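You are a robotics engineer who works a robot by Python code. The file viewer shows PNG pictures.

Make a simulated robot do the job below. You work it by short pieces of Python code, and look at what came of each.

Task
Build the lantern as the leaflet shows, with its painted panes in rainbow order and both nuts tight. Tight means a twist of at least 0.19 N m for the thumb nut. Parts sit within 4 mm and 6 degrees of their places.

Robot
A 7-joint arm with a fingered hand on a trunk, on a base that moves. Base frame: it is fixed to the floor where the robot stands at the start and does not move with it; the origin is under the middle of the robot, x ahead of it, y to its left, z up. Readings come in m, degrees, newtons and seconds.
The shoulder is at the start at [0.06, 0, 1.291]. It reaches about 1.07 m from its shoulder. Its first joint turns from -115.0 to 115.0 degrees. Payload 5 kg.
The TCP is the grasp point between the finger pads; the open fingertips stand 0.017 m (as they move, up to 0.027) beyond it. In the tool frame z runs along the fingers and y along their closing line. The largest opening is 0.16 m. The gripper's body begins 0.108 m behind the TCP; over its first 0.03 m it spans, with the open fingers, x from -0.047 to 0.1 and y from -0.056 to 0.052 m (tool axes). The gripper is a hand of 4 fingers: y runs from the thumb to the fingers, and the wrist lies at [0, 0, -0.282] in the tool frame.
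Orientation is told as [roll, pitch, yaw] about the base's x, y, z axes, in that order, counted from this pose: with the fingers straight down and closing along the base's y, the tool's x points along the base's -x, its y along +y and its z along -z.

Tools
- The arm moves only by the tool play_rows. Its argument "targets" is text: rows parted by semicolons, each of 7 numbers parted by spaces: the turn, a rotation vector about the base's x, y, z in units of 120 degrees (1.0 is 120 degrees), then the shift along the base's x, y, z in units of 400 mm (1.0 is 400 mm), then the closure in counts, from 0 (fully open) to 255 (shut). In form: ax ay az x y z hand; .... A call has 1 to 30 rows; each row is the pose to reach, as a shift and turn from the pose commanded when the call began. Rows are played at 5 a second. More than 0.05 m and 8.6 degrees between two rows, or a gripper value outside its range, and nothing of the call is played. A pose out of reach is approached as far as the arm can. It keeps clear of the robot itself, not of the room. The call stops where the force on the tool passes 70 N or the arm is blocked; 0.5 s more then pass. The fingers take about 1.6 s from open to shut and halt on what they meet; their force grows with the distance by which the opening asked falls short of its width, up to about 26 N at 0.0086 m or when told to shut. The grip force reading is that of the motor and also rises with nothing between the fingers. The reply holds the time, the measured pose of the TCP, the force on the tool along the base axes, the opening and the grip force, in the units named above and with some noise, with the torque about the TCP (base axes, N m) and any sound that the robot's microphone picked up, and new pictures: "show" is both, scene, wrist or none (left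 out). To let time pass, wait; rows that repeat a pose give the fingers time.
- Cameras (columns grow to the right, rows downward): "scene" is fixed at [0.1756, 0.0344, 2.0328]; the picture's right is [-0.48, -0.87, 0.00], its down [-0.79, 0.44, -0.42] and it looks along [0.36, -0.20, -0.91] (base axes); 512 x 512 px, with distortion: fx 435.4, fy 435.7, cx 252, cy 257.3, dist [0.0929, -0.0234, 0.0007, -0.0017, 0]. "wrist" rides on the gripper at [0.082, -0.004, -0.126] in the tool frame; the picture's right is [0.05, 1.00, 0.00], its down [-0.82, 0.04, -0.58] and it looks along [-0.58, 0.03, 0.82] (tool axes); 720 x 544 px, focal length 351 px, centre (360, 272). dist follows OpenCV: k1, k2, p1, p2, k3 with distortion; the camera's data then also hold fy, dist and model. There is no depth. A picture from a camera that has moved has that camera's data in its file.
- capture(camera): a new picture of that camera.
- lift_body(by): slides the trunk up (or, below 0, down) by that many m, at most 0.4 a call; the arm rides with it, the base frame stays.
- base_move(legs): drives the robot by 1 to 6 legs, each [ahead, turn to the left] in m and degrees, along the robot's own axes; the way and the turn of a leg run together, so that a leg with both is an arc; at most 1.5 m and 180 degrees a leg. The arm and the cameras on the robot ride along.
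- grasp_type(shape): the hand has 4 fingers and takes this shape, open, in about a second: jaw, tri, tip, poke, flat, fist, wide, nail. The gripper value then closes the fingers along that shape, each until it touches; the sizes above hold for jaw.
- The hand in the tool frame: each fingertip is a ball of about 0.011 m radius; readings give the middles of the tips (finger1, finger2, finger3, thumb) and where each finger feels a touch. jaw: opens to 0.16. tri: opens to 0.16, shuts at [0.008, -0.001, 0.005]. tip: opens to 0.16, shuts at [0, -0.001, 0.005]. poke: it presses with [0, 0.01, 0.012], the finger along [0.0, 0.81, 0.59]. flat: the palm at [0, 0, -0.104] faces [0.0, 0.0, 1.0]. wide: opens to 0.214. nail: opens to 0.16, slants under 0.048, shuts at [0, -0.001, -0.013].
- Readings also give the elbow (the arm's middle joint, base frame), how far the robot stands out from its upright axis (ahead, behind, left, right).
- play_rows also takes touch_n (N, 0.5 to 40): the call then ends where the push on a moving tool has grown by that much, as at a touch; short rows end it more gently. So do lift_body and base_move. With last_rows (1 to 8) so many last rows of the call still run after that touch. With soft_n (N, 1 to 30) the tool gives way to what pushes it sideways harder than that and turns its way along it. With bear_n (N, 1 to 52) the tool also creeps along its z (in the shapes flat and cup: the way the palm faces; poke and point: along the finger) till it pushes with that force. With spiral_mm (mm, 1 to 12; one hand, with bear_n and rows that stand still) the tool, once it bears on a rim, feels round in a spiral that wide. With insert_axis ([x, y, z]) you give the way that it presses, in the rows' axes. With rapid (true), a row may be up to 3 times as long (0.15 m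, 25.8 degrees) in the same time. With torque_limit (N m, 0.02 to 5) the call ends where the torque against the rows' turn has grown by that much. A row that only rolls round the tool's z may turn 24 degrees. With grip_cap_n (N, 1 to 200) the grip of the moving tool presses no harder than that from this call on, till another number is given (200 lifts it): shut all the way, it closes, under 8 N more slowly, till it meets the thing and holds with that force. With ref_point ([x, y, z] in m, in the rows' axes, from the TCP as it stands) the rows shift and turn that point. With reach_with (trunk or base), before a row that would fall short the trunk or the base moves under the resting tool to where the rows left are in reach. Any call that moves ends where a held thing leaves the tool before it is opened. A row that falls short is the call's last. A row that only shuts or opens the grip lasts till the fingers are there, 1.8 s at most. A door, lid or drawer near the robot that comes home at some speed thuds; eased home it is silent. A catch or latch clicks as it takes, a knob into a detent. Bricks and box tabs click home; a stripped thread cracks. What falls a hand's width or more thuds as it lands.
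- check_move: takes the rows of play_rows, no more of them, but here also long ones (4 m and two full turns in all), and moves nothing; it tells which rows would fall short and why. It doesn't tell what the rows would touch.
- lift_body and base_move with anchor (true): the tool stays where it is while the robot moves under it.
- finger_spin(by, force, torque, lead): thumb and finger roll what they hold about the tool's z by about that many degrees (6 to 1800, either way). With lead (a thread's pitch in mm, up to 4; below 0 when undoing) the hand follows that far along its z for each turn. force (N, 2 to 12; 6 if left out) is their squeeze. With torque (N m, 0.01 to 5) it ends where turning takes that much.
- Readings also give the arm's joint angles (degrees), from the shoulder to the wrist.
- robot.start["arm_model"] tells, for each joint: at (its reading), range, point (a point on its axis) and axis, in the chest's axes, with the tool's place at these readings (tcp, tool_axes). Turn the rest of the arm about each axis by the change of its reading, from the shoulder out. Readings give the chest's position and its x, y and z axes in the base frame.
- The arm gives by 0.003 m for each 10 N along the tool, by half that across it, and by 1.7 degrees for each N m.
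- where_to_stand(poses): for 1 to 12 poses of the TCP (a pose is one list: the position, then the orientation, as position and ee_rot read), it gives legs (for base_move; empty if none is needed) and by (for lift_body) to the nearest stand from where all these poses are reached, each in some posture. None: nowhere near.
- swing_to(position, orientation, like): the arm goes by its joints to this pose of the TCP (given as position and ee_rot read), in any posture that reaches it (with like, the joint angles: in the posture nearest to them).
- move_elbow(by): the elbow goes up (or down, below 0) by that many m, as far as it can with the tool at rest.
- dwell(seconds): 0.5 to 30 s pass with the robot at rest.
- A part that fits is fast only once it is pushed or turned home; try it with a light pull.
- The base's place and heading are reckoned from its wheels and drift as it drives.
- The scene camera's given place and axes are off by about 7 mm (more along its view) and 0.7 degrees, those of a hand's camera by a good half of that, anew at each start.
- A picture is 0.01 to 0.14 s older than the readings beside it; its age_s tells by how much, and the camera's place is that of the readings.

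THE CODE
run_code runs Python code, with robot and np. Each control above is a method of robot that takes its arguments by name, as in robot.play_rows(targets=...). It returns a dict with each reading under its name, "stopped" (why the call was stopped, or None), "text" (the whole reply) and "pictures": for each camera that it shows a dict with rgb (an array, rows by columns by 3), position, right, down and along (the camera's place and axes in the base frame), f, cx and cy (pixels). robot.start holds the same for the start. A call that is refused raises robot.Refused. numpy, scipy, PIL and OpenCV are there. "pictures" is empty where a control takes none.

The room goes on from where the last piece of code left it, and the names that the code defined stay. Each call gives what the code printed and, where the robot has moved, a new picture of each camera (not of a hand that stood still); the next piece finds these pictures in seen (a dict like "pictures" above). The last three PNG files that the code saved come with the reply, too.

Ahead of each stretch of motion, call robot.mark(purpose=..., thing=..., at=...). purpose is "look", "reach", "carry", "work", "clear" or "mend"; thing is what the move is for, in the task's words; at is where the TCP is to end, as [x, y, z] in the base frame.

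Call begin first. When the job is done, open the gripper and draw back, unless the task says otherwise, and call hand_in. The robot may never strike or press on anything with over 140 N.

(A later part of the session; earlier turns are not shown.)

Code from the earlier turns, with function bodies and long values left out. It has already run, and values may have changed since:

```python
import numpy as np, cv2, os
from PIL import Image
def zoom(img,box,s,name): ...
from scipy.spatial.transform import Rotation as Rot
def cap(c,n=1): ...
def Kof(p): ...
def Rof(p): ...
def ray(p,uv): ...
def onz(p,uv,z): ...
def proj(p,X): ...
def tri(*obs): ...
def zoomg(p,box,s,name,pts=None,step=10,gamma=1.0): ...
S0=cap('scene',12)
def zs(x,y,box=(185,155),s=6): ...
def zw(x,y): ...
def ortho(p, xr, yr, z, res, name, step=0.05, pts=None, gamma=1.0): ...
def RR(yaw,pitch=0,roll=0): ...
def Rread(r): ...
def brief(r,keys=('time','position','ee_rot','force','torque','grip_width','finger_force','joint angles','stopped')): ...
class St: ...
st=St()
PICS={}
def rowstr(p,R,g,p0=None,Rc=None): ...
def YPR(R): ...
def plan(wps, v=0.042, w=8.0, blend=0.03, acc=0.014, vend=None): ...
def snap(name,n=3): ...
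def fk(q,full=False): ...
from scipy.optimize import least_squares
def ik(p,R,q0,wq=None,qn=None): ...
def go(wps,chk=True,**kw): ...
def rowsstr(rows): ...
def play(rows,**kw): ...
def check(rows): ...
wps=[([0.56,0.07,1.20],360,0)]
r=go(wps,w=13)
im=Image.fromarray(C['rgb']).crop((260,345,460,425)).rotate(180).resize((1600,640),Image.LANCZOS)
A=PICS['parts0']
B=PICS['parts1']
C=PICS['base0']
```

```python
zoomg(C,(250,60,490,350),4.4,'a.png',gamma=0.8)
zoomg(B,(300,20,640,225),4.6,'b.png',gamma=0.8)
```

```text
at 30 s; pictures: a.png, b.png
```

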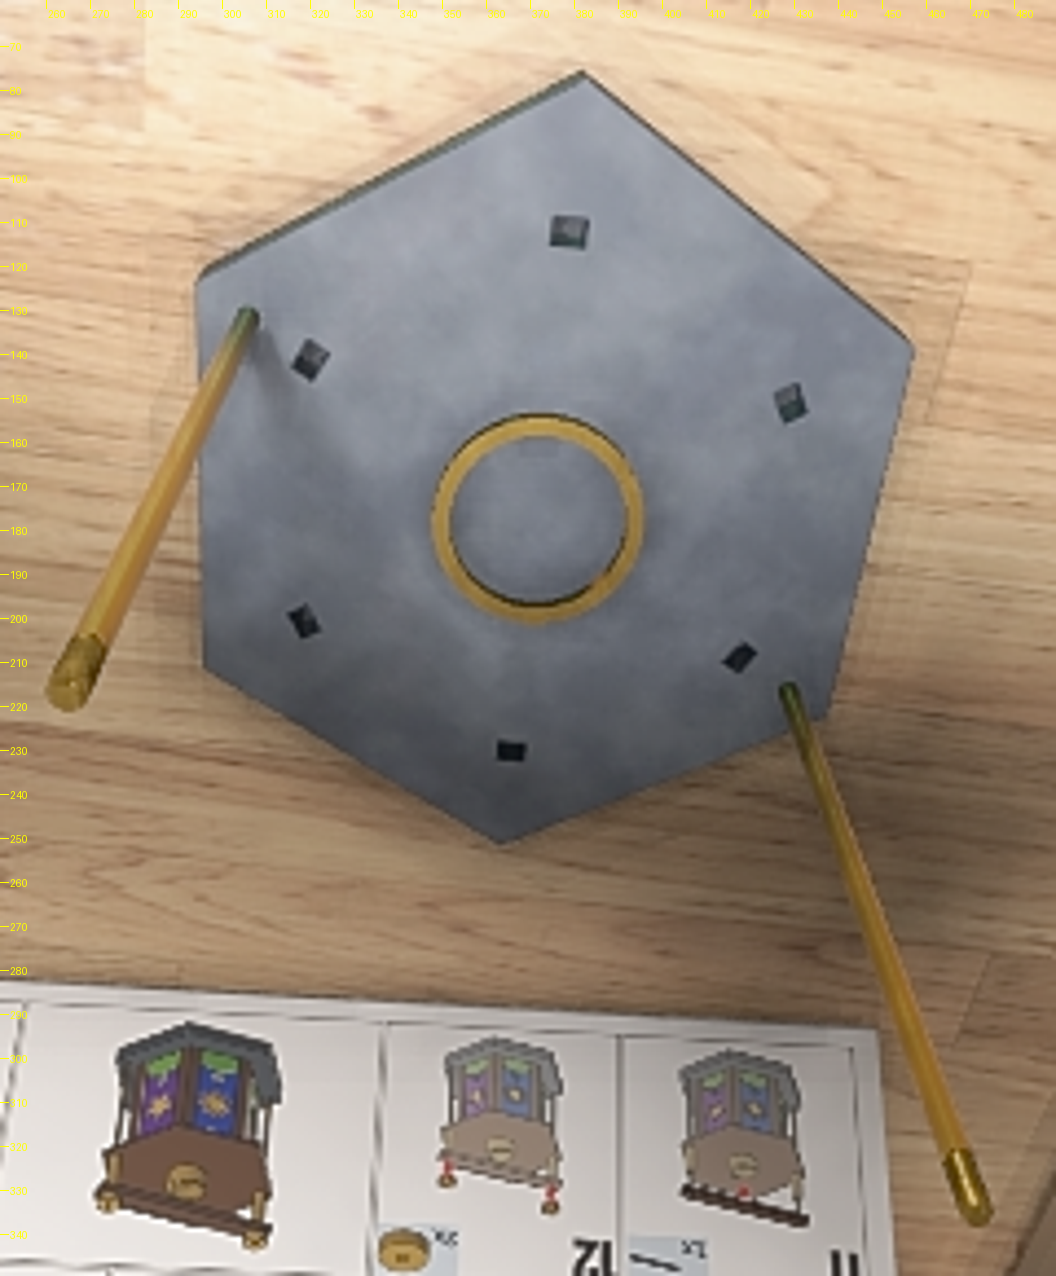

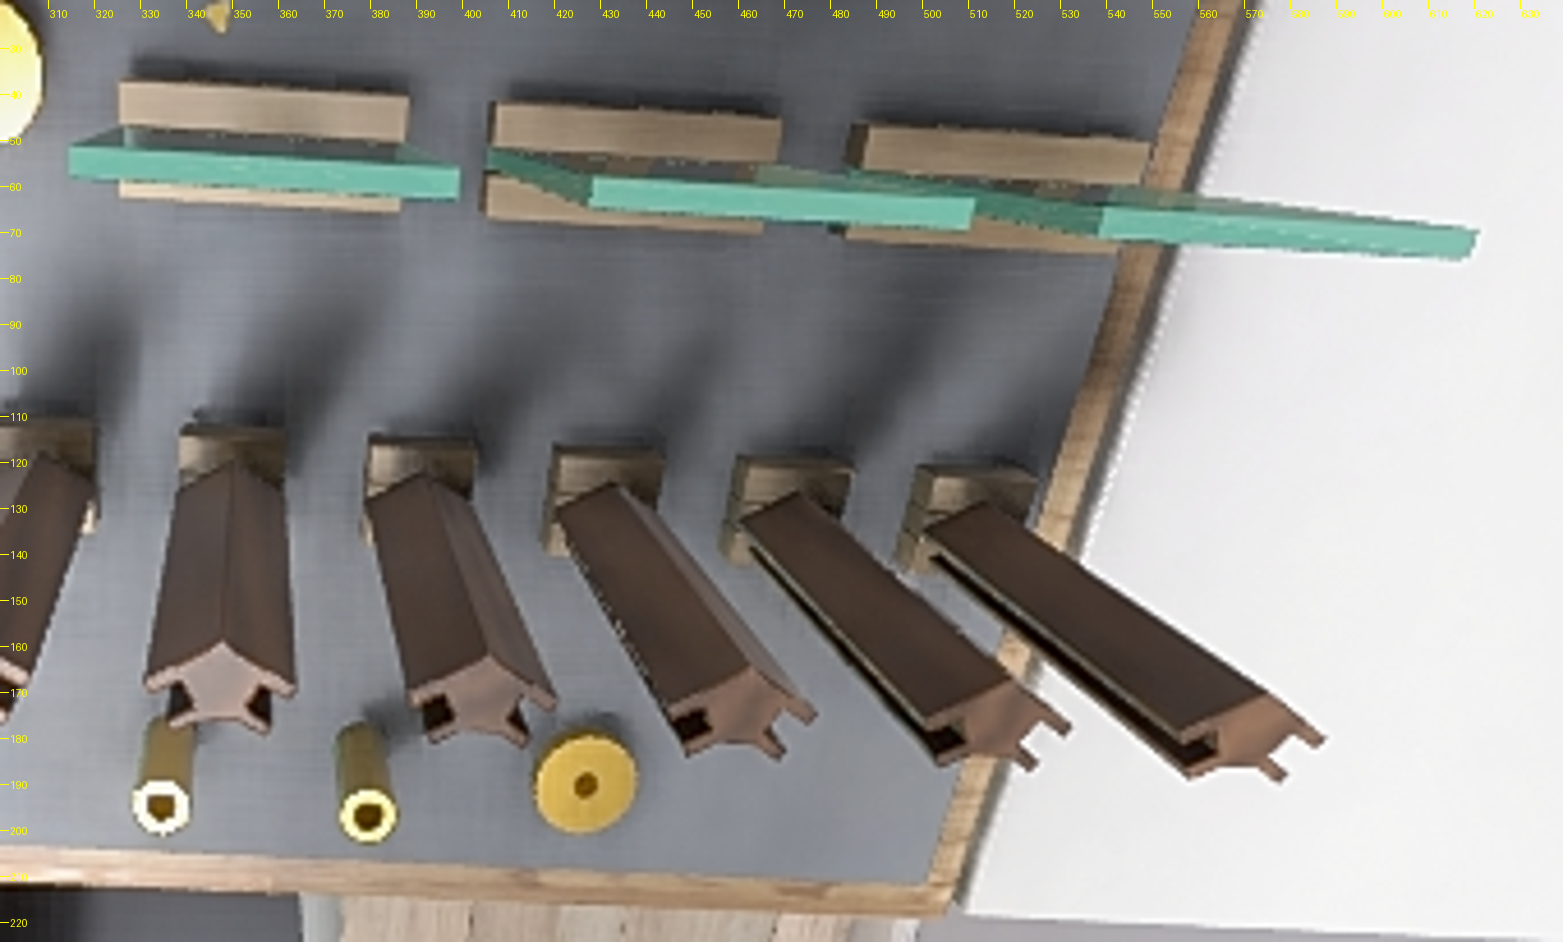

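```python
def Z(box,s): return lambda x,y:(box[0]+x/s-.5,box[1]+y/s-.5)
c1=Z((0,0),5.5);b1=Z((15,0),4.8);a1=Z((280,225),5.2);c2=Z((250,60),4.4);b2=Z((300,20),4.6);a2=Z((270,280),6.5);s1=Z((185,155),6);s2=Z((70,250),6)
PICS['scene0']=S0
OBS=[]
def ob(n,**k):
    m={'A':'parts0','B':'parts1','C':'base0','S':'scene0'}
    for c,uv in k.items(): OBS.append((n,m.get(c,c),np.array(uv,float)))
ob('lidhR',C=c1(256,941),B=b1(1077,73),S=s1(514,530))
ob('lidhL',C=c1(1143,1056),B=b1(98,13),S=s1(160,675))
ob('lidcR',C=c1(182,932),B=b1(1158,78))
ob('lidcFR',C=c1(294,488),B=b1(966,573),A=a1(1133,507))
ob('lidcFL',C=c1(893,575),B=b1(477,546))
ob('stR1',C=c1(235,187),B=b1(998,773),A=a1(1221,389))
ob('stR2',C=c1(296,192),B=b1(961,772))
ob('stR3',C=c1(358,405),B=b1(934,632),A=a1(1184,469))
ob('stR4',C=c1(299,399),B=b1(977,631),A=a1(1151,467))
ob('stL1',C=c1(786,274),B=b1(609,755))
ob('stL2',C=c1(846,280),B=b1(569,753))
ob('stL3',C=c1(877,484),B=b1(526,612))
ob('stL4',C=c1(821,477),B=b1(568,613))
ob('nut2',B=b1(1344,170),A=a1(796,642),S=s1(617,521))
ob('nut1',B=b2(586,785),A=a1(414,229),S=s1(1051,661))
ob('sp1',B=b2(368,816),A=a1(630,331),S=s1(949,675))
ob('sp2',B=b2(161,807),A=a1(812,353),S=s1(849,717))
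ob('matR',B=b2(927,882),A=a1(56,65),S=s1(1272,650))
ob('matL',B=b1(424,936),S=s1(287,1079))
ob('candle',B=b1(1224,860),A=a1(1045,383))
ob('purL',B=b2(69,161),A=a2(1028,812)); ob('purR',B=b2(459,184),A=a2(768,792))
ob('oraL',B=b2(591,191),A=a2(679,779)); ob('oraR',B=b2(974,214),A=a2(415,760))
ob('greL',B=b2(1101,222),A=a2(322,748)); ob('greR',B=b2(1472,246),A=a2(49,729))
ob('p1apex',B=b1(1316,750),A=a2(1228,697)); ob('p3apex',B=b2(492,653),A=a2(787,660));ob('p5apex',B=b2(1010,676),A=a2(335,612));ob('p6apex',B=b2(1266,690),A=a2(103,592))
for n,c,s in [('h180',(570,231),(378,490)),('h120',(790,402),None),('h60',(739,657),(321,350)),('h0',(511,751),(426,221)),('h300',(304,621),(584,227)),('h240',(311,359),(646,360))]:
    pass
ob('h180',C=c2(570,231),S=s2(545,496));ob('h120',C=c2(790,402),S=s2(378,490));ob('h60',C=c2(739,657),S=s2(321,350))
ob('h0',C=c2(511,751),S=s2(426,221));ob('h300',C=c2(304,621),S=s2(584,227));ob('h240',C=c2(311,359),S=s2(646,360))
ob('rodR',C=c2(68,692),S=s2(610,193));ob('rodL',C=c2(977,1212),S=s2(122,170))
ob('barh',C=c1(57,1038),S=s1(592,440))
CAL={'w':np.zeros(6),'s':np.zeros(6)}
def cor(p,cal=None):
    cal=cal or CAL
    q=dict(p); R=Rof(p); U,_,Vt=np.linalg.svd(R); R=U@Vt
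    c=cal['s'] if 'dist' in p else cal['w']
    q['position']=np.array(p['position'])+R@c[:3]*1e-3
    R2=R@Rot.from_rotvec(np.radians(c[3:6])).as_matrix()
    q['right'],q['down'],q['along']=R2.T
    return q
def bundle(verbose=True):
    names=sorted({o[0] for o in OBS}); X0=[]
    for n in names: X0.append(tri(*[(cor(PICS[c]),uv) for m,c,uv in OBS if m==n])[0])
    pics=sorted({o[1] for o in OBS}); wp=[c for c in pics if 'dist' not in PICS[c]]
    def f(x,split=False):
        cal={'w':x[:6],'s':x[6:12]}; D=x[12:12+6*len(wp)].reshape(-1,6); X=x[12+6*len(wp):].reshape(-1,3)*1e-3; res=[];lab=[]
        for c in pics:
            oo=[o for o in OBS if o[1]==c]
            cc=cal if c not in wp else {'w':cal['w']+D[wp.index(c)]}
            uv=proj(cor(PICS[c],cc),X[[names.index(o[0]) for o in oo]])
            res.append(((uv-np.array([o[2] for o in oo]))/0.4).ravel()); lab+=[(o[0],c) for o in oo]
        res=np.concatenate(res)
        if split: return res.reshape(-1,2)*.4,lab
        return np.r_[res,x[:3]/3,x[3:6]/.35,x[6:9]/10,x[9:12]/.8,(D/np.array([.25,.25,.25,.05,.05,.05])).ravel()]
    s=least_squares(f,np.r_[CAL['w'],CAL['s'],np.zeros(6*len(wp)),np.array(X0).ravel()*1e3],loss='soft_l1',f_scale=2)
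    CAL['w']=s.x[:6];CAL['s']=s.x[6:12]
    cov=np.linalg.inv(s.jac.T@s.jac); sd=np.sqrt(np.diag(cov))
    X=dict(zip(names,s.x[12+6*len(wp):].reshape(-1,3)*1e-3)); SD=dict(zip(names,sd[12+6*len(wp):].reshape(-1,3)))
    res,lab=f(s.x,True)
    print('w',CAL['w'].round(2),'+-',sd[:6].round(2));print('s',CAL['s'].round(2),'rms',np.sqrt((res**2).mean()))
    print('big',[(l,r.round(1)) for l,r in zip(lab,res) if np.abs(r).max()>.9])
    if verbose:
        for n in names: print(n,X[n],SD[n].round(1))
    return X
X=bundle()
```

```text
w [ 2.95 -0.29 -0.13 -0.    0.21  0.28] +- [0.66 1.85 2.43 0.12 0.09 0.07]
s [-8.33 -5.44  1.78  0.05  0.5   0.35] rms 0.37928592442317527
big [(('stR1', 'parts0'), array([-4.4, -0. ])), (('matR', 'scene0'), array([-0., -1.]))]
barh [ 0.662  -0.3416  0.9271] [1.1 2.  3.8]
candle [ 0.4873 -0.2841  0.9506] [0.5 0.5 3.1]
greL [ 0.594  -0.5131  1.0481] [0.6 0.5 3. ]
greR [ 0.5886 -0.5704  1.0495] [0.7 0.6 3. ]
h0 [0.6935 0.0862 0.9351] [ 9.7  1.1 18.6]
h120 [0.594  0.1526 0.9249] [2.8 2.  9.8]
h180 [0.555  0.0921 0.9303] [1.9 0.8 9.1]
h240 [0.5874 0.0299 0.9322] [ 2.9  1.  10.4]
h300 [0.6587 0.0268 0.9296] [ 6.3  1.4 14.4]
h60 [0.6662 0.1501 0.9234] [ 5.9  2.5 13.2]
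lidcFL [ 0.558  -0.1316  0.9342] [0.4 0.5 3. ]
lidcFR [ 0.5484 -0.236   0.9346] [0.4 0.5 3. ]
lidcR [ 0.6335 -0.2959  0.935 ] [0.4 0.5 3.1]
lidhL [ 0.6507 -0.1034  0.9355] [0.5 0.5 3. ]
lidhR [ 0.6347 -0.2811  0.9357] [0.4 0.5 3.1]
matL [ 0.4635 -0.0654  0.9162] [0.7 1.  3.3]
matR [ 0.419  -0.5642  0.917 ] [0.6 0.7 3.1]
nut1 [ 0.458  -0.4641  0.931 ] [0.5 0.5 3.1]
nut2 [ 0.6177 -0.3283  0.9303] [0.5 0.5 3.2]
oraL [ 0.6011 -0.4352  1.0476] [0.6 0.5 3. ]
oraR [ 0.5959 -0.4931  1.049 ] [0.6 0.5 3. ]
p1apex [ 0.5452 -0.3316  1.0637] [0.5 0.5 3. ]
p3apex [ 0.5374 -0.4204  1.0647] [0.5 0.5 3. ]
p5apex [ 0.5294 -0.5079  1.0634] [0.6 0.5 3. ]
p6apex [ 0.5252 -0.5518  1.0638] [0.6 0.6 3. ]
purL [ 0.6081 -0.3572  1.048 ] [0.5 0.5 3. ]
purR [ 0.6029 -0.4152  1.0487] [0.5 0.5 3. ]
rodL [0.6739 0.1646 1.134 ] [2.2 1.2 3.7]
rodR [0.5768 0.0155 1.1387] [2.9 1.5 6.2]
sp1 [ 0.4659 -0.4056  0.9632] [0.5 0.5 3. ]
sp2 [ 0.4705 -0.3558  0.9634] [0.5 0.5 3. ]
stL1 [ 0.5111 -0.1393  0.9297] [0.4 0.5 3.1]
stL2 [ 0.5116 -0.1296  0.9287] [0.4 0.5 3.1]
stL3 [ 0.5434 -0.1331  0.9289] [0.4 0.5 3.1]
stL4 [ 0.5427 -0.1427  0.9295] [0.4 0.5 3. ]
stR1 [ 0.503  -0.2285  0.9305] [0.4 0.6 3. ]
stR2 [ 0.5033 -0.2199  0.9286] [0.4 0.5 3. ]
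stR3 [ 0.5353 -0.2228  0.9293] [0.4 0.5 3. ]
stR4 [ 0.535  -0.2328  0.9295] [0.4 0.5 3. ]
at 30 s; pictures: none, as the robot has not moved
```

```python
OBS[:]=[o for o in OBS if not(o[0]=='stR1' and o[1]=='parts0')]
def ballpts(p,c,r=0.011,n=24):
    d=c-p['position'];D=np.linalg.norm(d);d/=D;a=np.cross(d,[.3,.5,.8]);a/=np.linalg.norm(a);b=np.cross(d,a)
    t=np.linspace(0,2*np.pi,n,endpoint=False); rr=r*np.sqrt(1-(r/D)**2)
    return proj(p,c-d*r*r/D+rr*(np.outer(np.cos(t),a)+np.outer(np.sin(t),b)))
Cc=cor(C); pts=np.vstack([ballpts(Cc,C['tcp']+C['Rt']@np.array(t)) for t in C['tips']])
zoomg(C,(90,195,200,295),7,'a.png',pts=pts,gamma=.6);zoomg(C,(505,215,615,315),7,'b.png',pts=pts,gamma=.6)
ortho(cor(B),(0.505,0.56),(-0.45,-0.31),1.0638,0.0001,'c.png',step=0.005,gamma=.7);
```

```text
at 30 s; pictures: a.png, b.png, c.png
```

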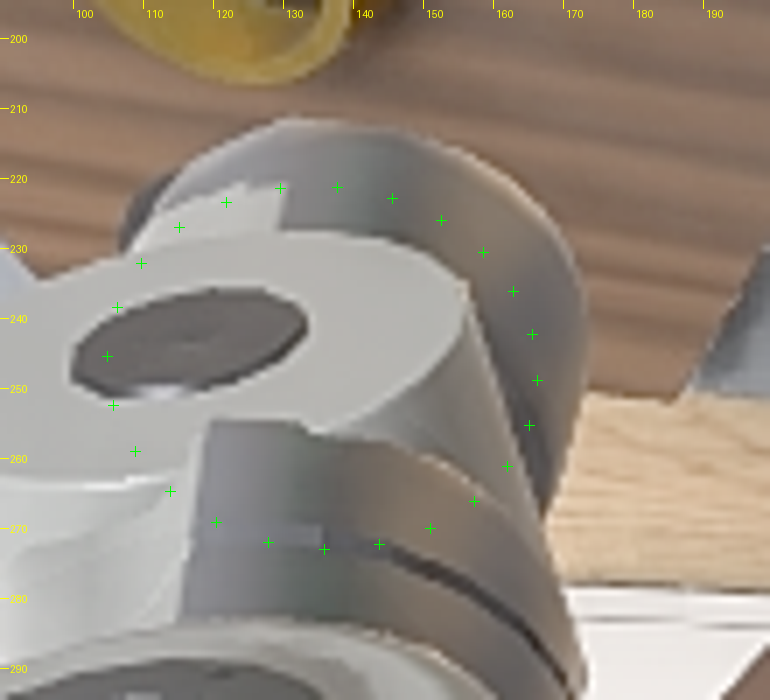

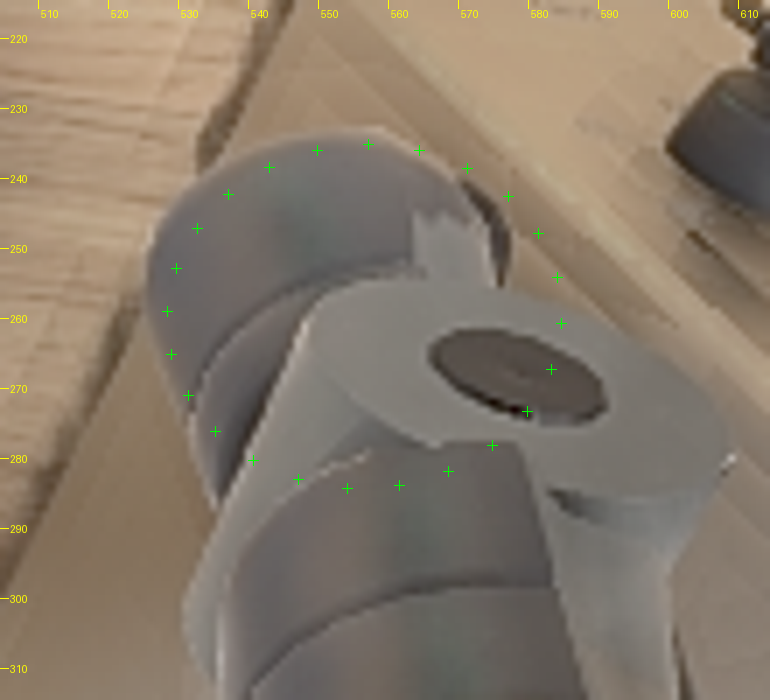

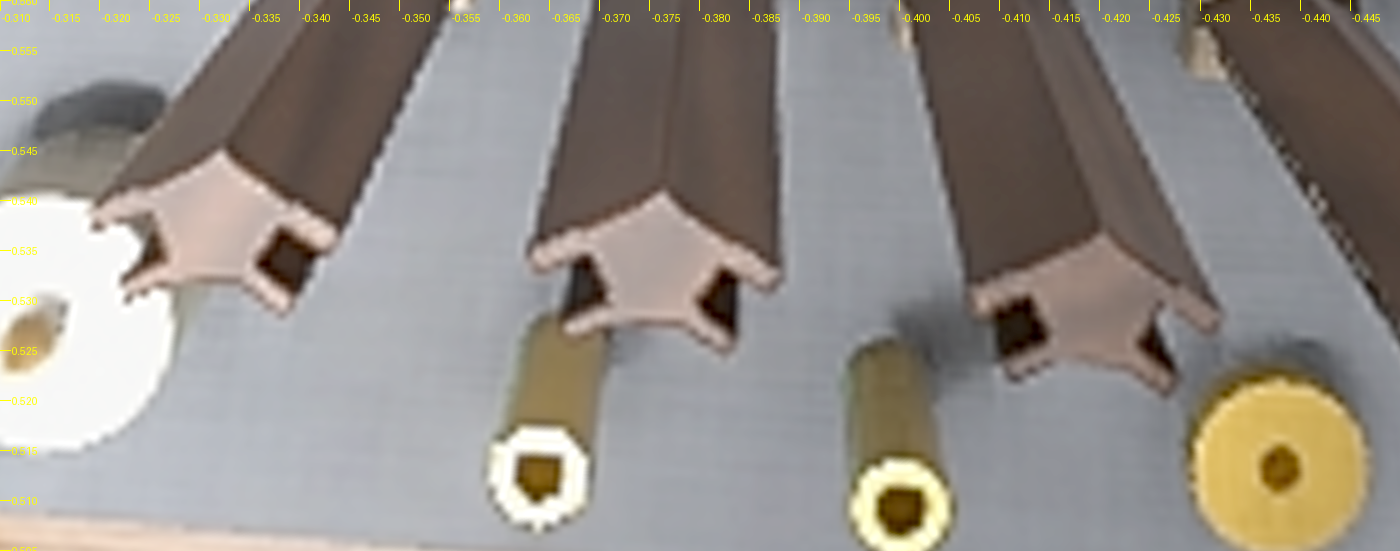

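```python
l1=Z((10,105),6); lc=lambda x,y:(470-x/5-.5,505-y/5-.5)
for n,a,b in [('corner',(420,1040),(105,1053)),('6',(250,720),(110,440)),('4',(718,310),(1095,80)),('9',(802,493),(1038,478)),('12',(545,803),(425,790))]:
    print(n,*tri((cor(S0),l1(*a)),(cor(C),lc(*b))))
# fan: lowest rim point seen in parts0, base centre
print('fan rim',tri((cor(S0),(273,163)),(cor(A),(376,467))))
print('fan neck',tri((cor(S0),(274,168)),(cor(A),(372,447))))
for z in (1.1,1.14,1.18,1.22): print(z,onz(cor(S0),(292,136),z))
st.p=np.array(st.last['position']); st.R=Rread(st.last)
RK=-5.1
def U(a): return np.array([np.cos(np.radians(a)),np.sin(np.radians(a)),0])
def G(w): return 255*(1-w/0.16)
apex2=np.array([0.5411,-0.3762,1.064])
gp=apex2-0.0066*U(RK)+0.001*U(RK)
wps=[([0.54,-0.2,1.2],305,G(0.09)),([gp[0],gp[1],1.17],270+RK,G(0.04)),([gp[0],gp[1],1.10],270+RK,G(0.036))]
rows,_=plan(wps,blend=0.06,w=12); print(len(rows),check(rows))
```

```text
corner [0.8055 0.2186 0.917 ] [0.00025626693352053177, 0.00025626693352039266]
6 [0.8924 0.2037 1.0647] [0.0005635111388106468, 0.0005635111388105597]
4 [ 0.9316 -0.0382  1.1395] [0.00014653887374883038, 0.00014653887374878932]
9 [ 0.8874 -0.0372  1.0641] [0.0002197092476258701, 0.0002197092476258511]
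12 [0.8452 0.1208 0.9903] [2.4125779481959905e-05, 2.412577948193319e-05]
fan rim (array([ 0.8199, -0.4033,  1.0255]), [0.01321758780748751, 0.013217587807487668])
fan neck (array([ 0.8259, -0.4109,  0.987 ]), [0.011006883420784118, 0.011006883420784193])
1.1 [ 0.8153 -0.4476  1.1   ]
1.14 [ 0.7883 -0.4267  1.14  ]
1.18 [ 0.7613 -0.4059  1.18  ]
1.22 [ 0.7342 -0.385   1.22  ]
15 every row is in reach
fingertips at the last pose, as now bent (base frame): [[0.663, -0.356, 1.115], [0.625, -0.383, 1.094], [0.657, -0.416, 1.115], [0.443, -0.366, 1.095]]
at 30 s; pictures: scene, wrist
```

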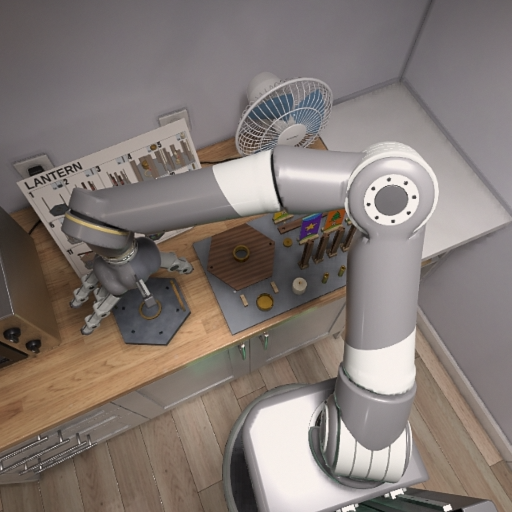

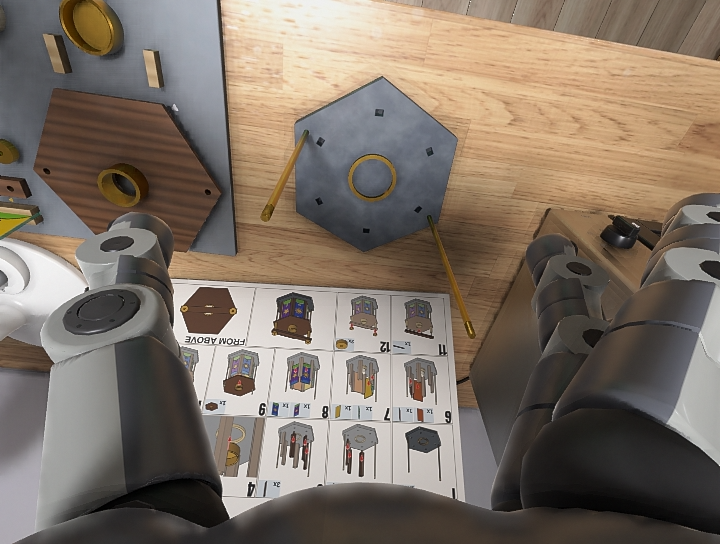

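```python
robot.mark(purpose='reach',thing='post for the back hole',at=[gp[0],gp[1],1.055])
r=go(wps,blend=0.06,w=12); brief(r); print(r['fingertips'],st.p)
D=snap('pre2',5); Image.fromarray(D['rgb']).resize((1440,1088),Image.BICUBIC).save('a.png')
ortho(cor(D),(0.50,0.57),(-0.45,-0.31),1.0638,0.0001,'c.png',step=0.005,gamma=.7,pts=[apex2]);
```

```text
{'time': 33.7, 'position': [0.5343, -0.3736, 1.0975], 'ee_rot': [0.3, -0.2, -95.1], 'force': [0.3, 0.6, 0.8], 'torque': [0.03, 0.0, -0.03], 'grip_width': 0.0343, 'finger_force': 0.1, 'joint angles': [73.0, 43.3, 71.5, 117.0, -68.7, 68.3, -2.6], 'stopped': None}
[[0.0299, 0.1228, -0.0132], [0.0008, 0.0256, 0.0044], [-0.0294, 0.1236, -0.0131], [-0.0002, -0.0294, 0.0039]] [ 0.5355 -0.3757  1.1   ]
at 34 s; pictures: scene, wrist, a.png, c.png
```

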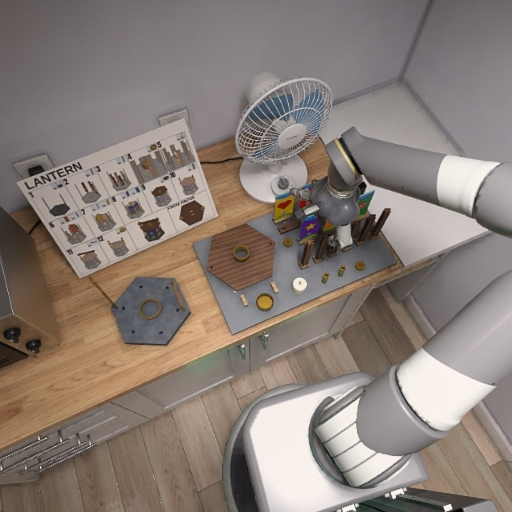

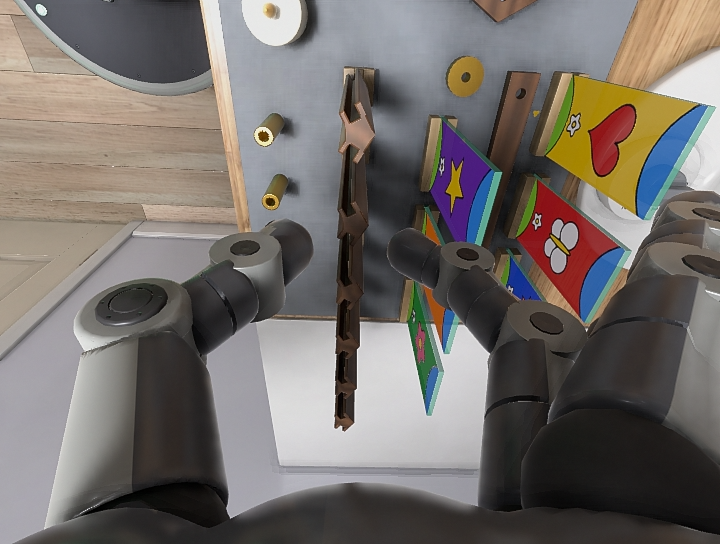

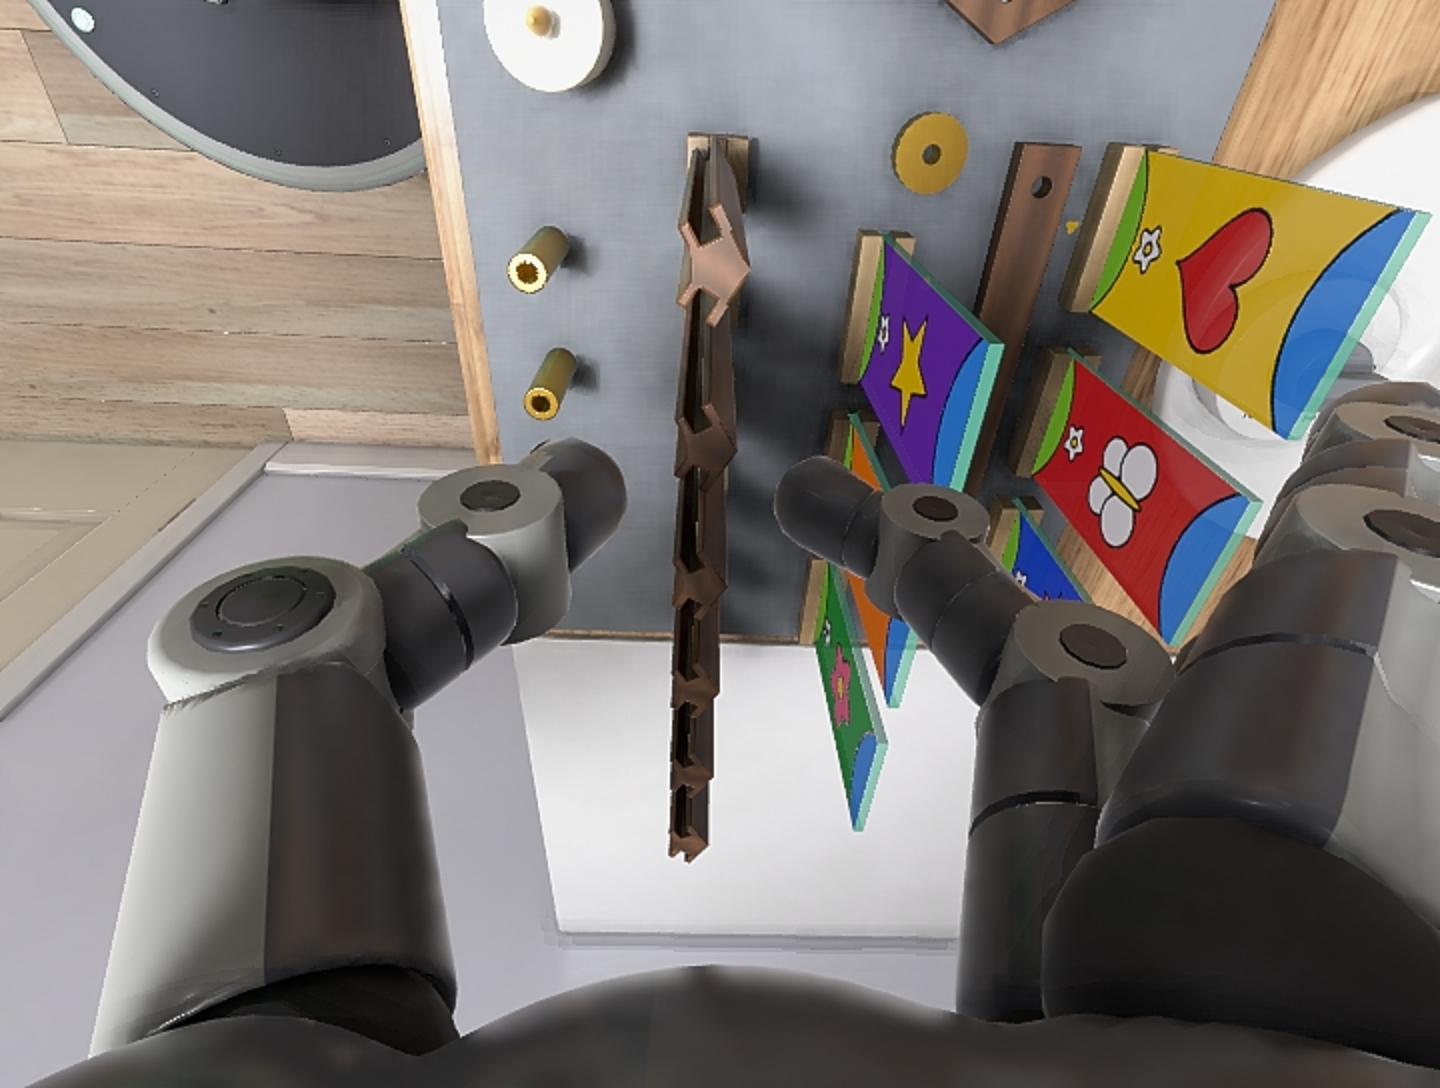

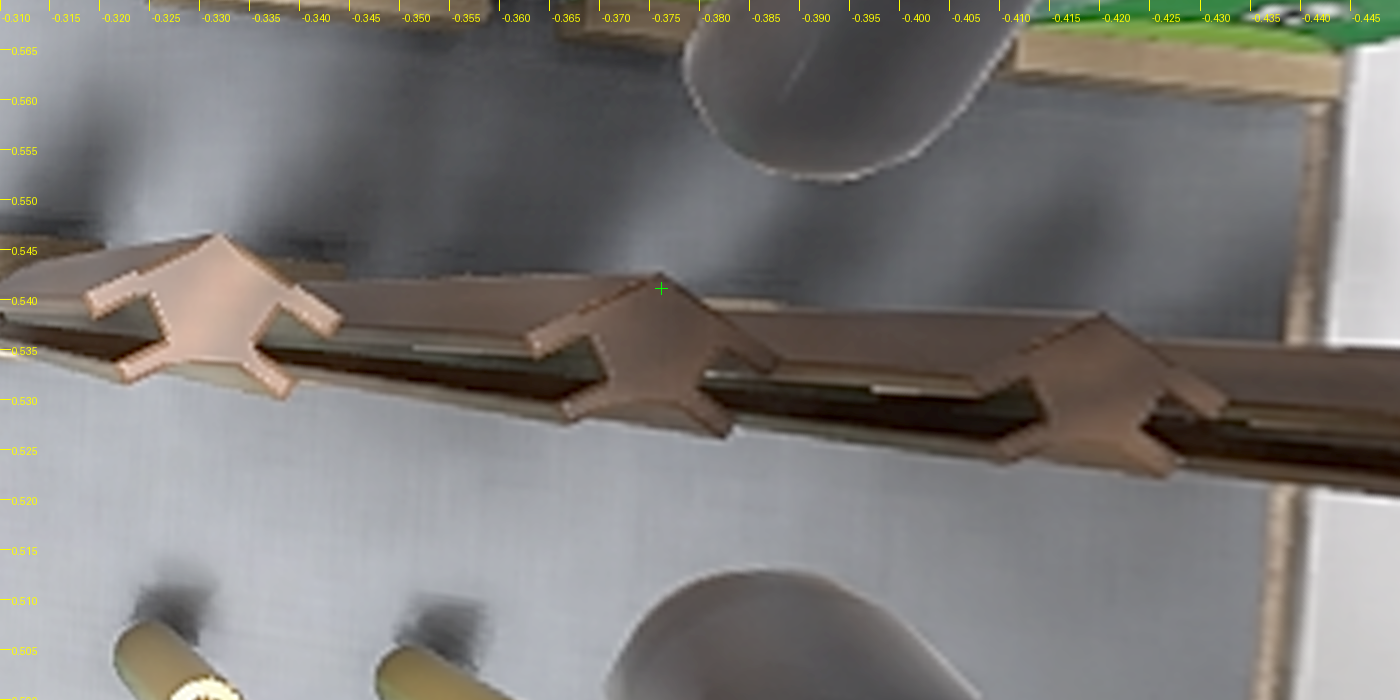

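```python
ms=[];Rs=[]
for k in ('parts0','parts1','base0','pre2'):
    p=PICS[k]; ms.append(p['Rt'].T@(p['position']-p['tcp'])); Rs.append(p['Rt'].T@Rof(p)); print(k,ms[-1],Rot.from_matrix(Rs[-1]).as_rotvec()*57.3)
MNT=np.mean(ms,0); RM=Rot.from_matrix(Rs).mean().as_matrix()
for i in range(4):
    p=robot.capture(camera='wrist')['pictures']['wrist']; Rt=Rof(p)@RM.T; print(p['position']-Rt@MNT,YPR(Rt))
zoomg(D,(230,0,560,230),4.5,'a.png',gamma=.8)
zoomg(D,(470,50,720,330),4.2,'b.png',gamma=.8)
zoomg(D,(320,190,470,440),5,'c.png',gamma=.6)
```

```text
parts0 [ 0.0831 -0.0055 -0.1269] [-28.0535 -26.7614  84.0918]
parts1 [ 0.0813 -0.0046 -0.1266] [-28.0638 -26.5784  84.0814]
base0 [ 0.0821 -0.0052 -0.1255] [-28.2062 -26.8068  84.0534]
pre2 [ 0.0809 -0.0036 -0.1264] [-27.9629 -26.641   84.0459]
[ 0.5353 -0.3744  1.0974] [-95.071   -0.0984   0.2534]
[ 0.5353 -0.3744  1.0974] [-95.071   -0.0984   0.2534]
[ 0.5353 -0.3744  1.0974] [-95.071   -0.0984   0.2534]
[ 0.5353 -0.3744  1.0974] [-95.071   -0.0984   0.2534]
at 34 s; pictures: a.png, b.png, c.png
```

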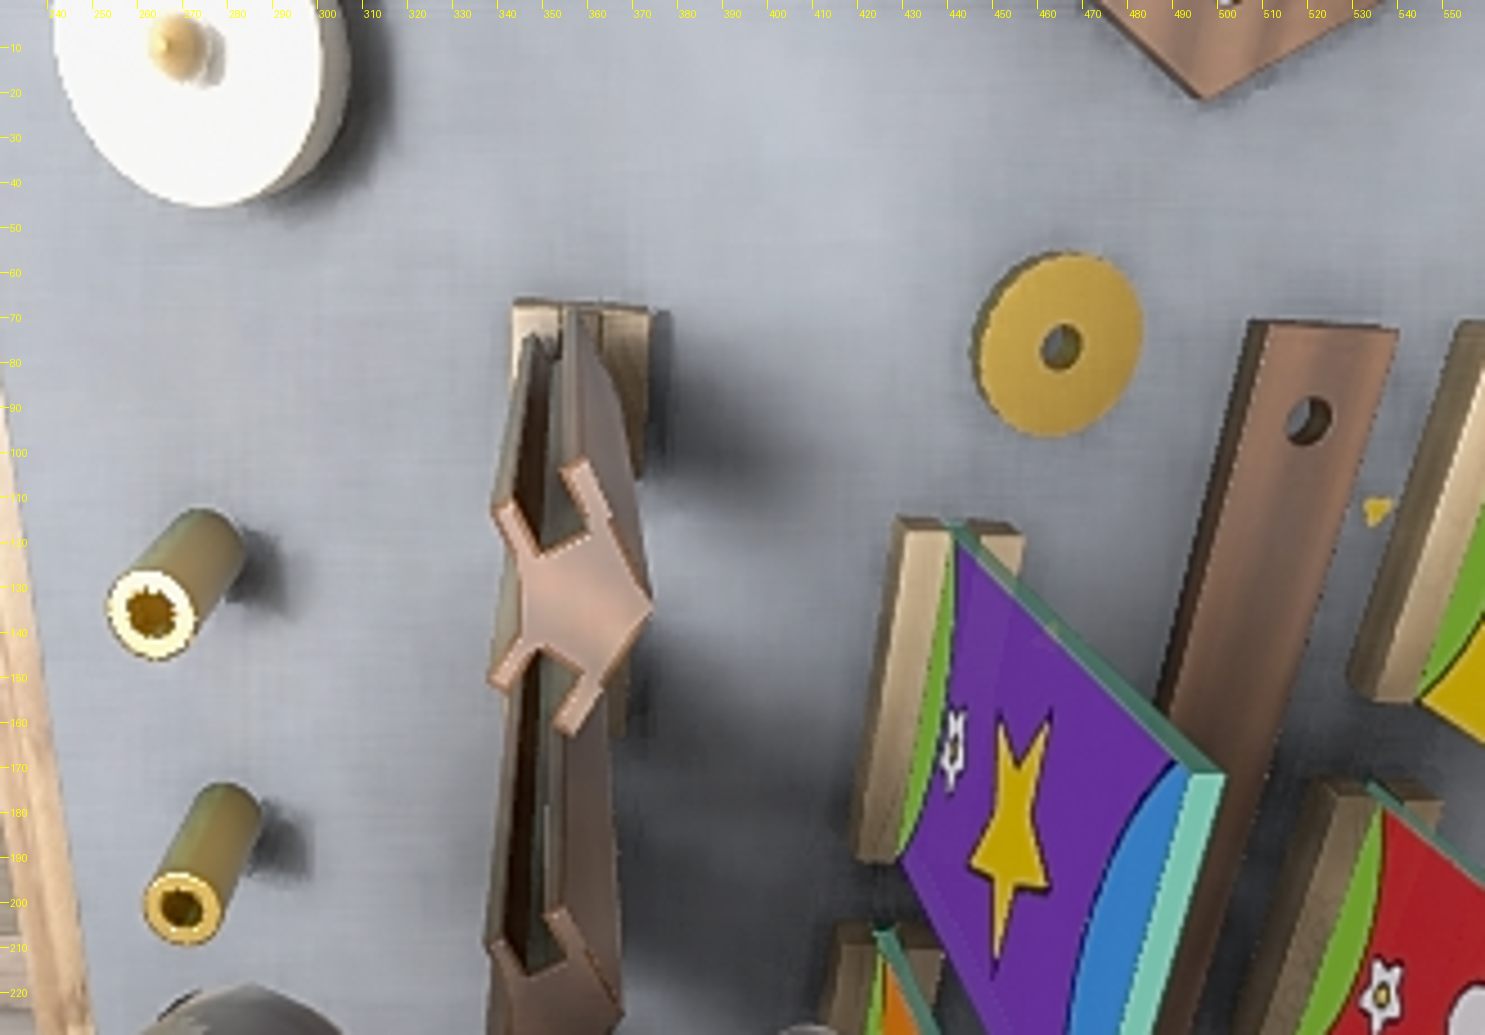

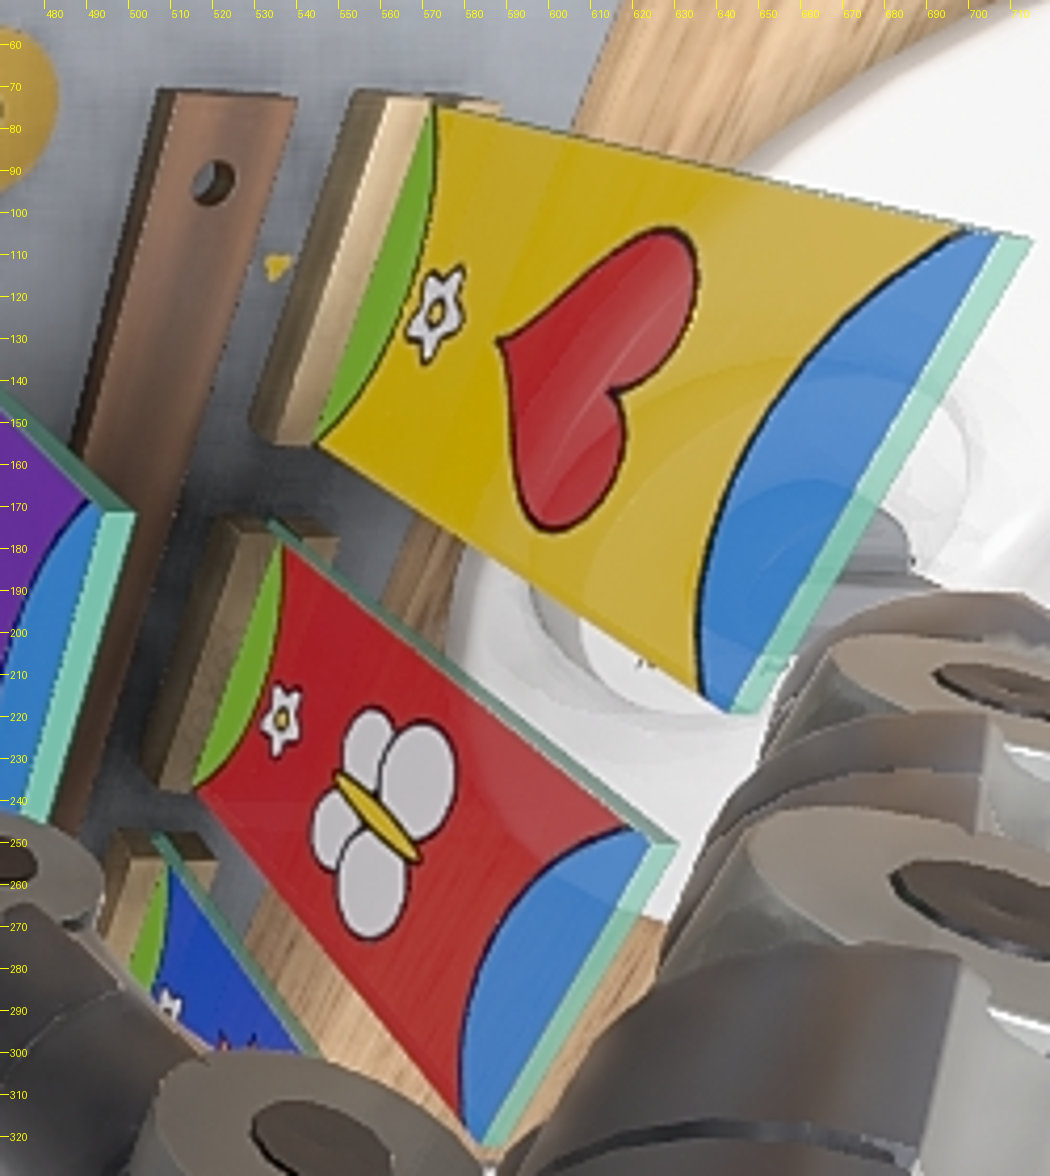

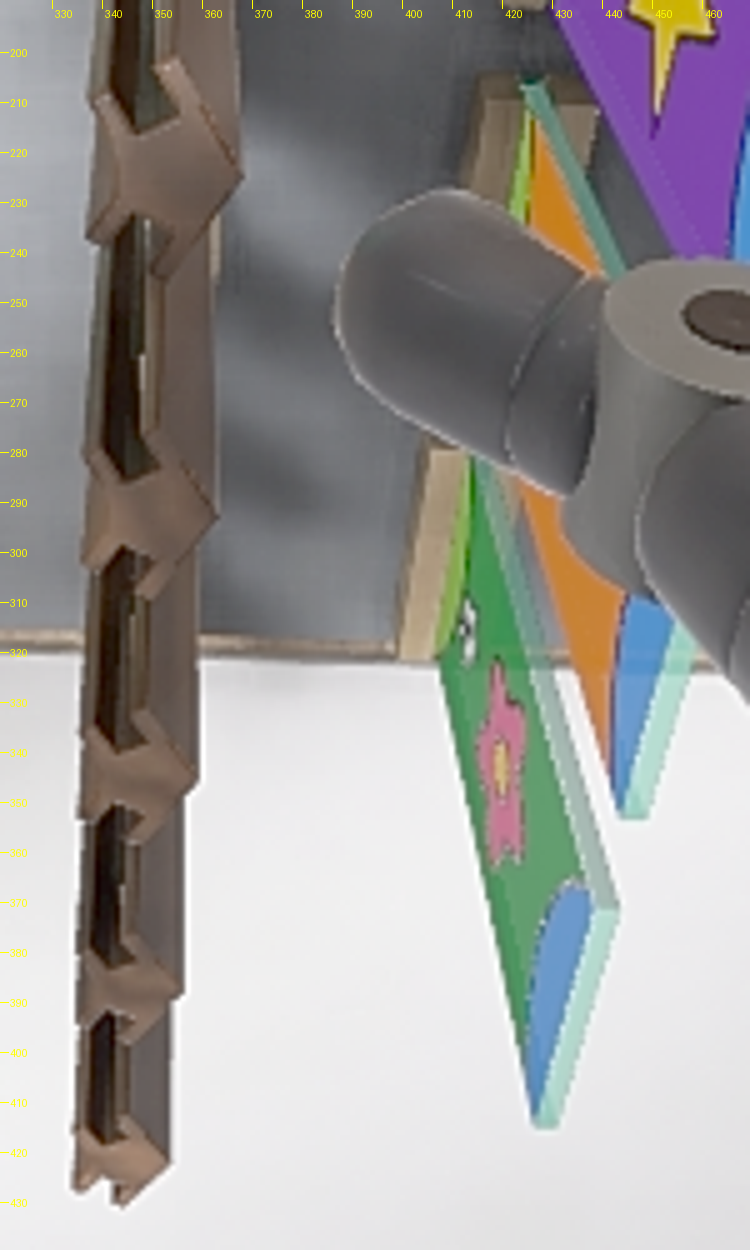

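```python
MNT=np.array([0.082,-0.0043,-0.1263])
def campose(p):
    U_,_,Vt=np.linalg.svd(Rof(p)); Rt=U_@Vt@RM.T; return np.array(p['position'])-Rt@MNT,Rt
MLOG=[]
def sync():
    p=robot.capture(camera='wrist')['pictures']['wrist']; st.p,st.R=campose(p)
    e=YPR(st.R)[0]; st.yaw=st.yaw+((e-st.yaw+180)%360-180)
    if 'position' in st.last and (not MLOG or MLOG[-1][0]!=st.last['time']):
        MLOG.append((st.last['time'],st.R.T@(np.array(st.last['position'])-st.p),np.degrees(Rot.from_matrix(st.R.T@Rread(st.last)).as_rotvec())))
    return st.p
def snap(name,n=4):
    p=cap('wrist',n); p['tcp'],p['Rt']=campose(p); p['tips']=st.last.get('fingertips'); p['width']=st.last.get('grip_width')
    PICS[name]=p; return p
d1=Z((230,0),4.5);d2=Z((470,50),4.2);d3=Z((320,190),5)
ob('sp2',pre2=d1(152,614));ob('sp1',pre2=d1(183,908));ob('nut2',pre2=d1(1062,347));ob('barh',pre2=d1(1309,420));ob('lidcR',pre2=d1(1204,100))
ob('p1apex',pre2=d1(654,606));ob('p3apex',pre2=d3(220,515));ob('p5apex',pre2=d3(185,993));ob('p6apex',pre2=d3(171,1162))
ob('p2apex',pre2=d3(244,176),B=b2(224,641));ob('p4apex',pre2=d3(199,776),B=b2(754,663))
ob('purL',pre2=d1(1208,774));ob('oraR',pre2=d3(634,818));ob('greL',pre2=d3(607,908));ob('greR',pre2=d3(545,1127))
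ob('yelL',pre2=d2(1016,238),A=a2(1073,1043));ob('yelR',pre2=d2(742,713),A=a2(838,1027))
ob('redL',pre2=d2(664,846),A=a2(757,1018));ob('redR',pre2=d2(490,1146),A=a2(521,1001))
X=bundle()
```

```text
w [ 1.88 -0.18 -0.52 -0.04  0.32  0.25] +- [0.39 1.72 2.38 0.07 0.06 0.07]
s [-7.77 -5.42  3.18  0.07  0.45  0.32] rms 0.21115667156775164
big [(('p1apex', 'parts0'), array([-1.2,  0.4])), (('matR', 'scene0'), array([ 0.1, -1. ]))]
barh [ 0.6622 -0.3402  0.9286] [0.6 0.6 3.1]
candle [ 0.4876 -0.2835  0.9512] [0.5 0.5 3. ]
greL [ 0.5946 -0.5123  1.0488] [0.4 0.5 3. ]
greR [ 0.5894 -0.57    1.0494] [0.5 0.6 3. ]
h0 [0.6932 0.0861 0.936 ] [ 9.7  1.2 18.5]
h120 [0.5937 0.1522 0.926 ] [2.8 2.  9.7]
h180 [0.5548 0.0917 0.9316] [1.9 0.8 9. ]
h240 [0.587  0.0297 0.9342] [ 2.9  1.  10.4]
h300 [0.6581 0.0268 0.9314] [ 6.4  1.4 14.5]
h60 [0.6658 0.1498 0.9245] [ 5.8  2.5 13. ]
lidcFL [ 0.5581 -0.1316  0.9352] [0.4 0.5 3. ]
lidcFR [ 0.5487 -0.2355  0.9356] [0.4 0.4 3. ]
lidcR [ 0.6338 -0.2952  0.936 ] [0.4 0.4 3. ]
lidhL [ 0.6506 -0.1033  0.9366] [0.5 0.5 3. ]
lidhR [ 0.635  -0.2805  0.9366] [0.4 0.5 3. ]
matL [ 0.4637 -0.0655  0.9171] [0.7 1.  3.3]
matR [ 0.4197 -0.5638  0.9174] [0.6 0.6 3.1]
nut1 [ 0.4585 -0.4637  0.9315] [0.5 0.5 3.1]
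nut2 [ 0.6182 -0.3275  0.9312] [0.4 0.4 3.1]
oraL [ 0.6016 -0.4344  1.0482] [0.4 0.4 3. ]
oraR [ 0.5966 -0.4924  1.049 ] [0.4 0.5 3. ]
p1apex [ 0.5456 -0.3316  1.0651] [0.3 0.3 3. ]
p2apex [ 0.5417 -0.3758  1.0648] [0.3 0.4 3. ]
p3apex [ 0.5379 -0.4196  1.065 ] [0.3 0.4 3. ]
p4apex [ 0.5338 -0.464   1.0638] [0.4 0.5 3. ]
p5apex [ 0.53   -0.5074  1.0647] [0.4 0.5 3. ]
p6apex [ 0.5258 -0.5513  1.0645] [0.5 0.5 3. ]
purL [ 0.6086 -0.3565  1.0491] [0.3 0.4 3. ]
purR [ 0.6034 -0.4144  1.0494] [0.4 0.4 3. ]
redL [ 0.6951 -0.4082  1.0487] [0.8 0.6 3. ]
redR [ 0.6895 -0.4654  1.0492] [0.8 0.7 3. ]
rodL [0.6736 0.1642 1.1346] [2.1 1.2 3.7]
rodR [0.5759 0.0153 1.1408] [2.8 1.4 6.2]
sp1 [ 0.4662 -0.405   0.9636] [0.4 0.4 3. ]
sp2 [ 0.4707 -0.3551  0.964 ] [0.4 0.3 3. ]
stL1 [ 0.5113 -0.1393  0.9307] [0.4 0.5 3. ]
stL2 [ 0.5118 -0.1296  0.9297] [0.4 0.5 3. ]
stL3 [ 0.5435 -0.133   0.9299] [0.4 0.5 3. ]
stL4 [ 0.5429 -0.1426  0.9305] [0.4 0.5 3. ]
stR1 [ 0.5035 -0.2288  0.9307] [0.4 0.5 3. ]
stR2 [ 0.5037 -0.2197  0.9295] [0.4 0.5 3. ]
stR3 [ 0.5355 -0.2223  0.9303] [0.4 0.4 3. ]
stR4 [ 0.5353 -0.2323  0.9305] [0.4 0.4 3. ]
yelL [ 0.7023 -0.3297  1.0485] [1.1 0.5 3.1]
yelR [ 0.6975 -0.3878  1.0483] [0.9 0.6 3.1]
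at 34 s; pictures: none, as the robot has not moved
```

```python
def intool(p,uv,xt=0.0):
    q=cor(p);o,v=ray(q,uv);o=p['Rt'].T@(o-p['tcp']);v=p['Rt'].T@v; return o+v*(xt-o[0])/v[0]
print(intool(snap('pre2',5),(386.5,252)),intool(PICS['pre2'],(313,247)))
sync()
gp=X['p2apex']-0.0066*U(RK)+0.0005*U(RK); gp[2]=1.055
r=go([(gp,270+RK,G(0.032))],acc=0.008); sync(); print(st.p-gp)
r=play([(gp,RR(270+RK),255)]*2); sync(); print(r['text'])
E=snap('grip2'); zoomg(E,(250,100,470,330),5,'a.png',gamma=.6)
```

```text
[0.     0.0145 0.0067] [ 0.     -0.0184  0.0084]
[ 0.0028 -0.001   0.0005]
time: 35.9
position: [0.5366, -0.3745, 1.055]
ee_rot: [0.0, -0.2, -94.9]
force: [0.6, -0.3, -0.2]
torque: [0.02, 0.02, -0.01]
grip_width: 0.0145
finger_force: 0.0
shape: tip
fingertips: [[0.03, 0.1243, -0.0151], [-0.0005, 0.0184, 0.0058], [-0.0304, 0.125, -0.015], [-0.0002, -0.0208, 0.0047]]
joint angles: [69.8, 47.0, 66.8, 117.8, -72.7, 64.6, 1.5]
elbow: [0.2045, -0.4234, 1.5435]
joints allow a turn about the tool's z of: [320.0, -170.0]
trunk travel left (down, up): [-0.9, 0.09]
robot x, y, heading: [0.074, -0.1222, -13.4]
stands out: [0.652, 0.302, 0.345, 0.349]
chest position: [0.0729, -0.1242, 1.2908]
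chest axes: [[0.973, -0.2308, -0.0001], [0.2308, 0.973, 0.0001], [0.0, -0.0001, 1.0]]
at 36 s; pictures: scene, wrist, a.png
```

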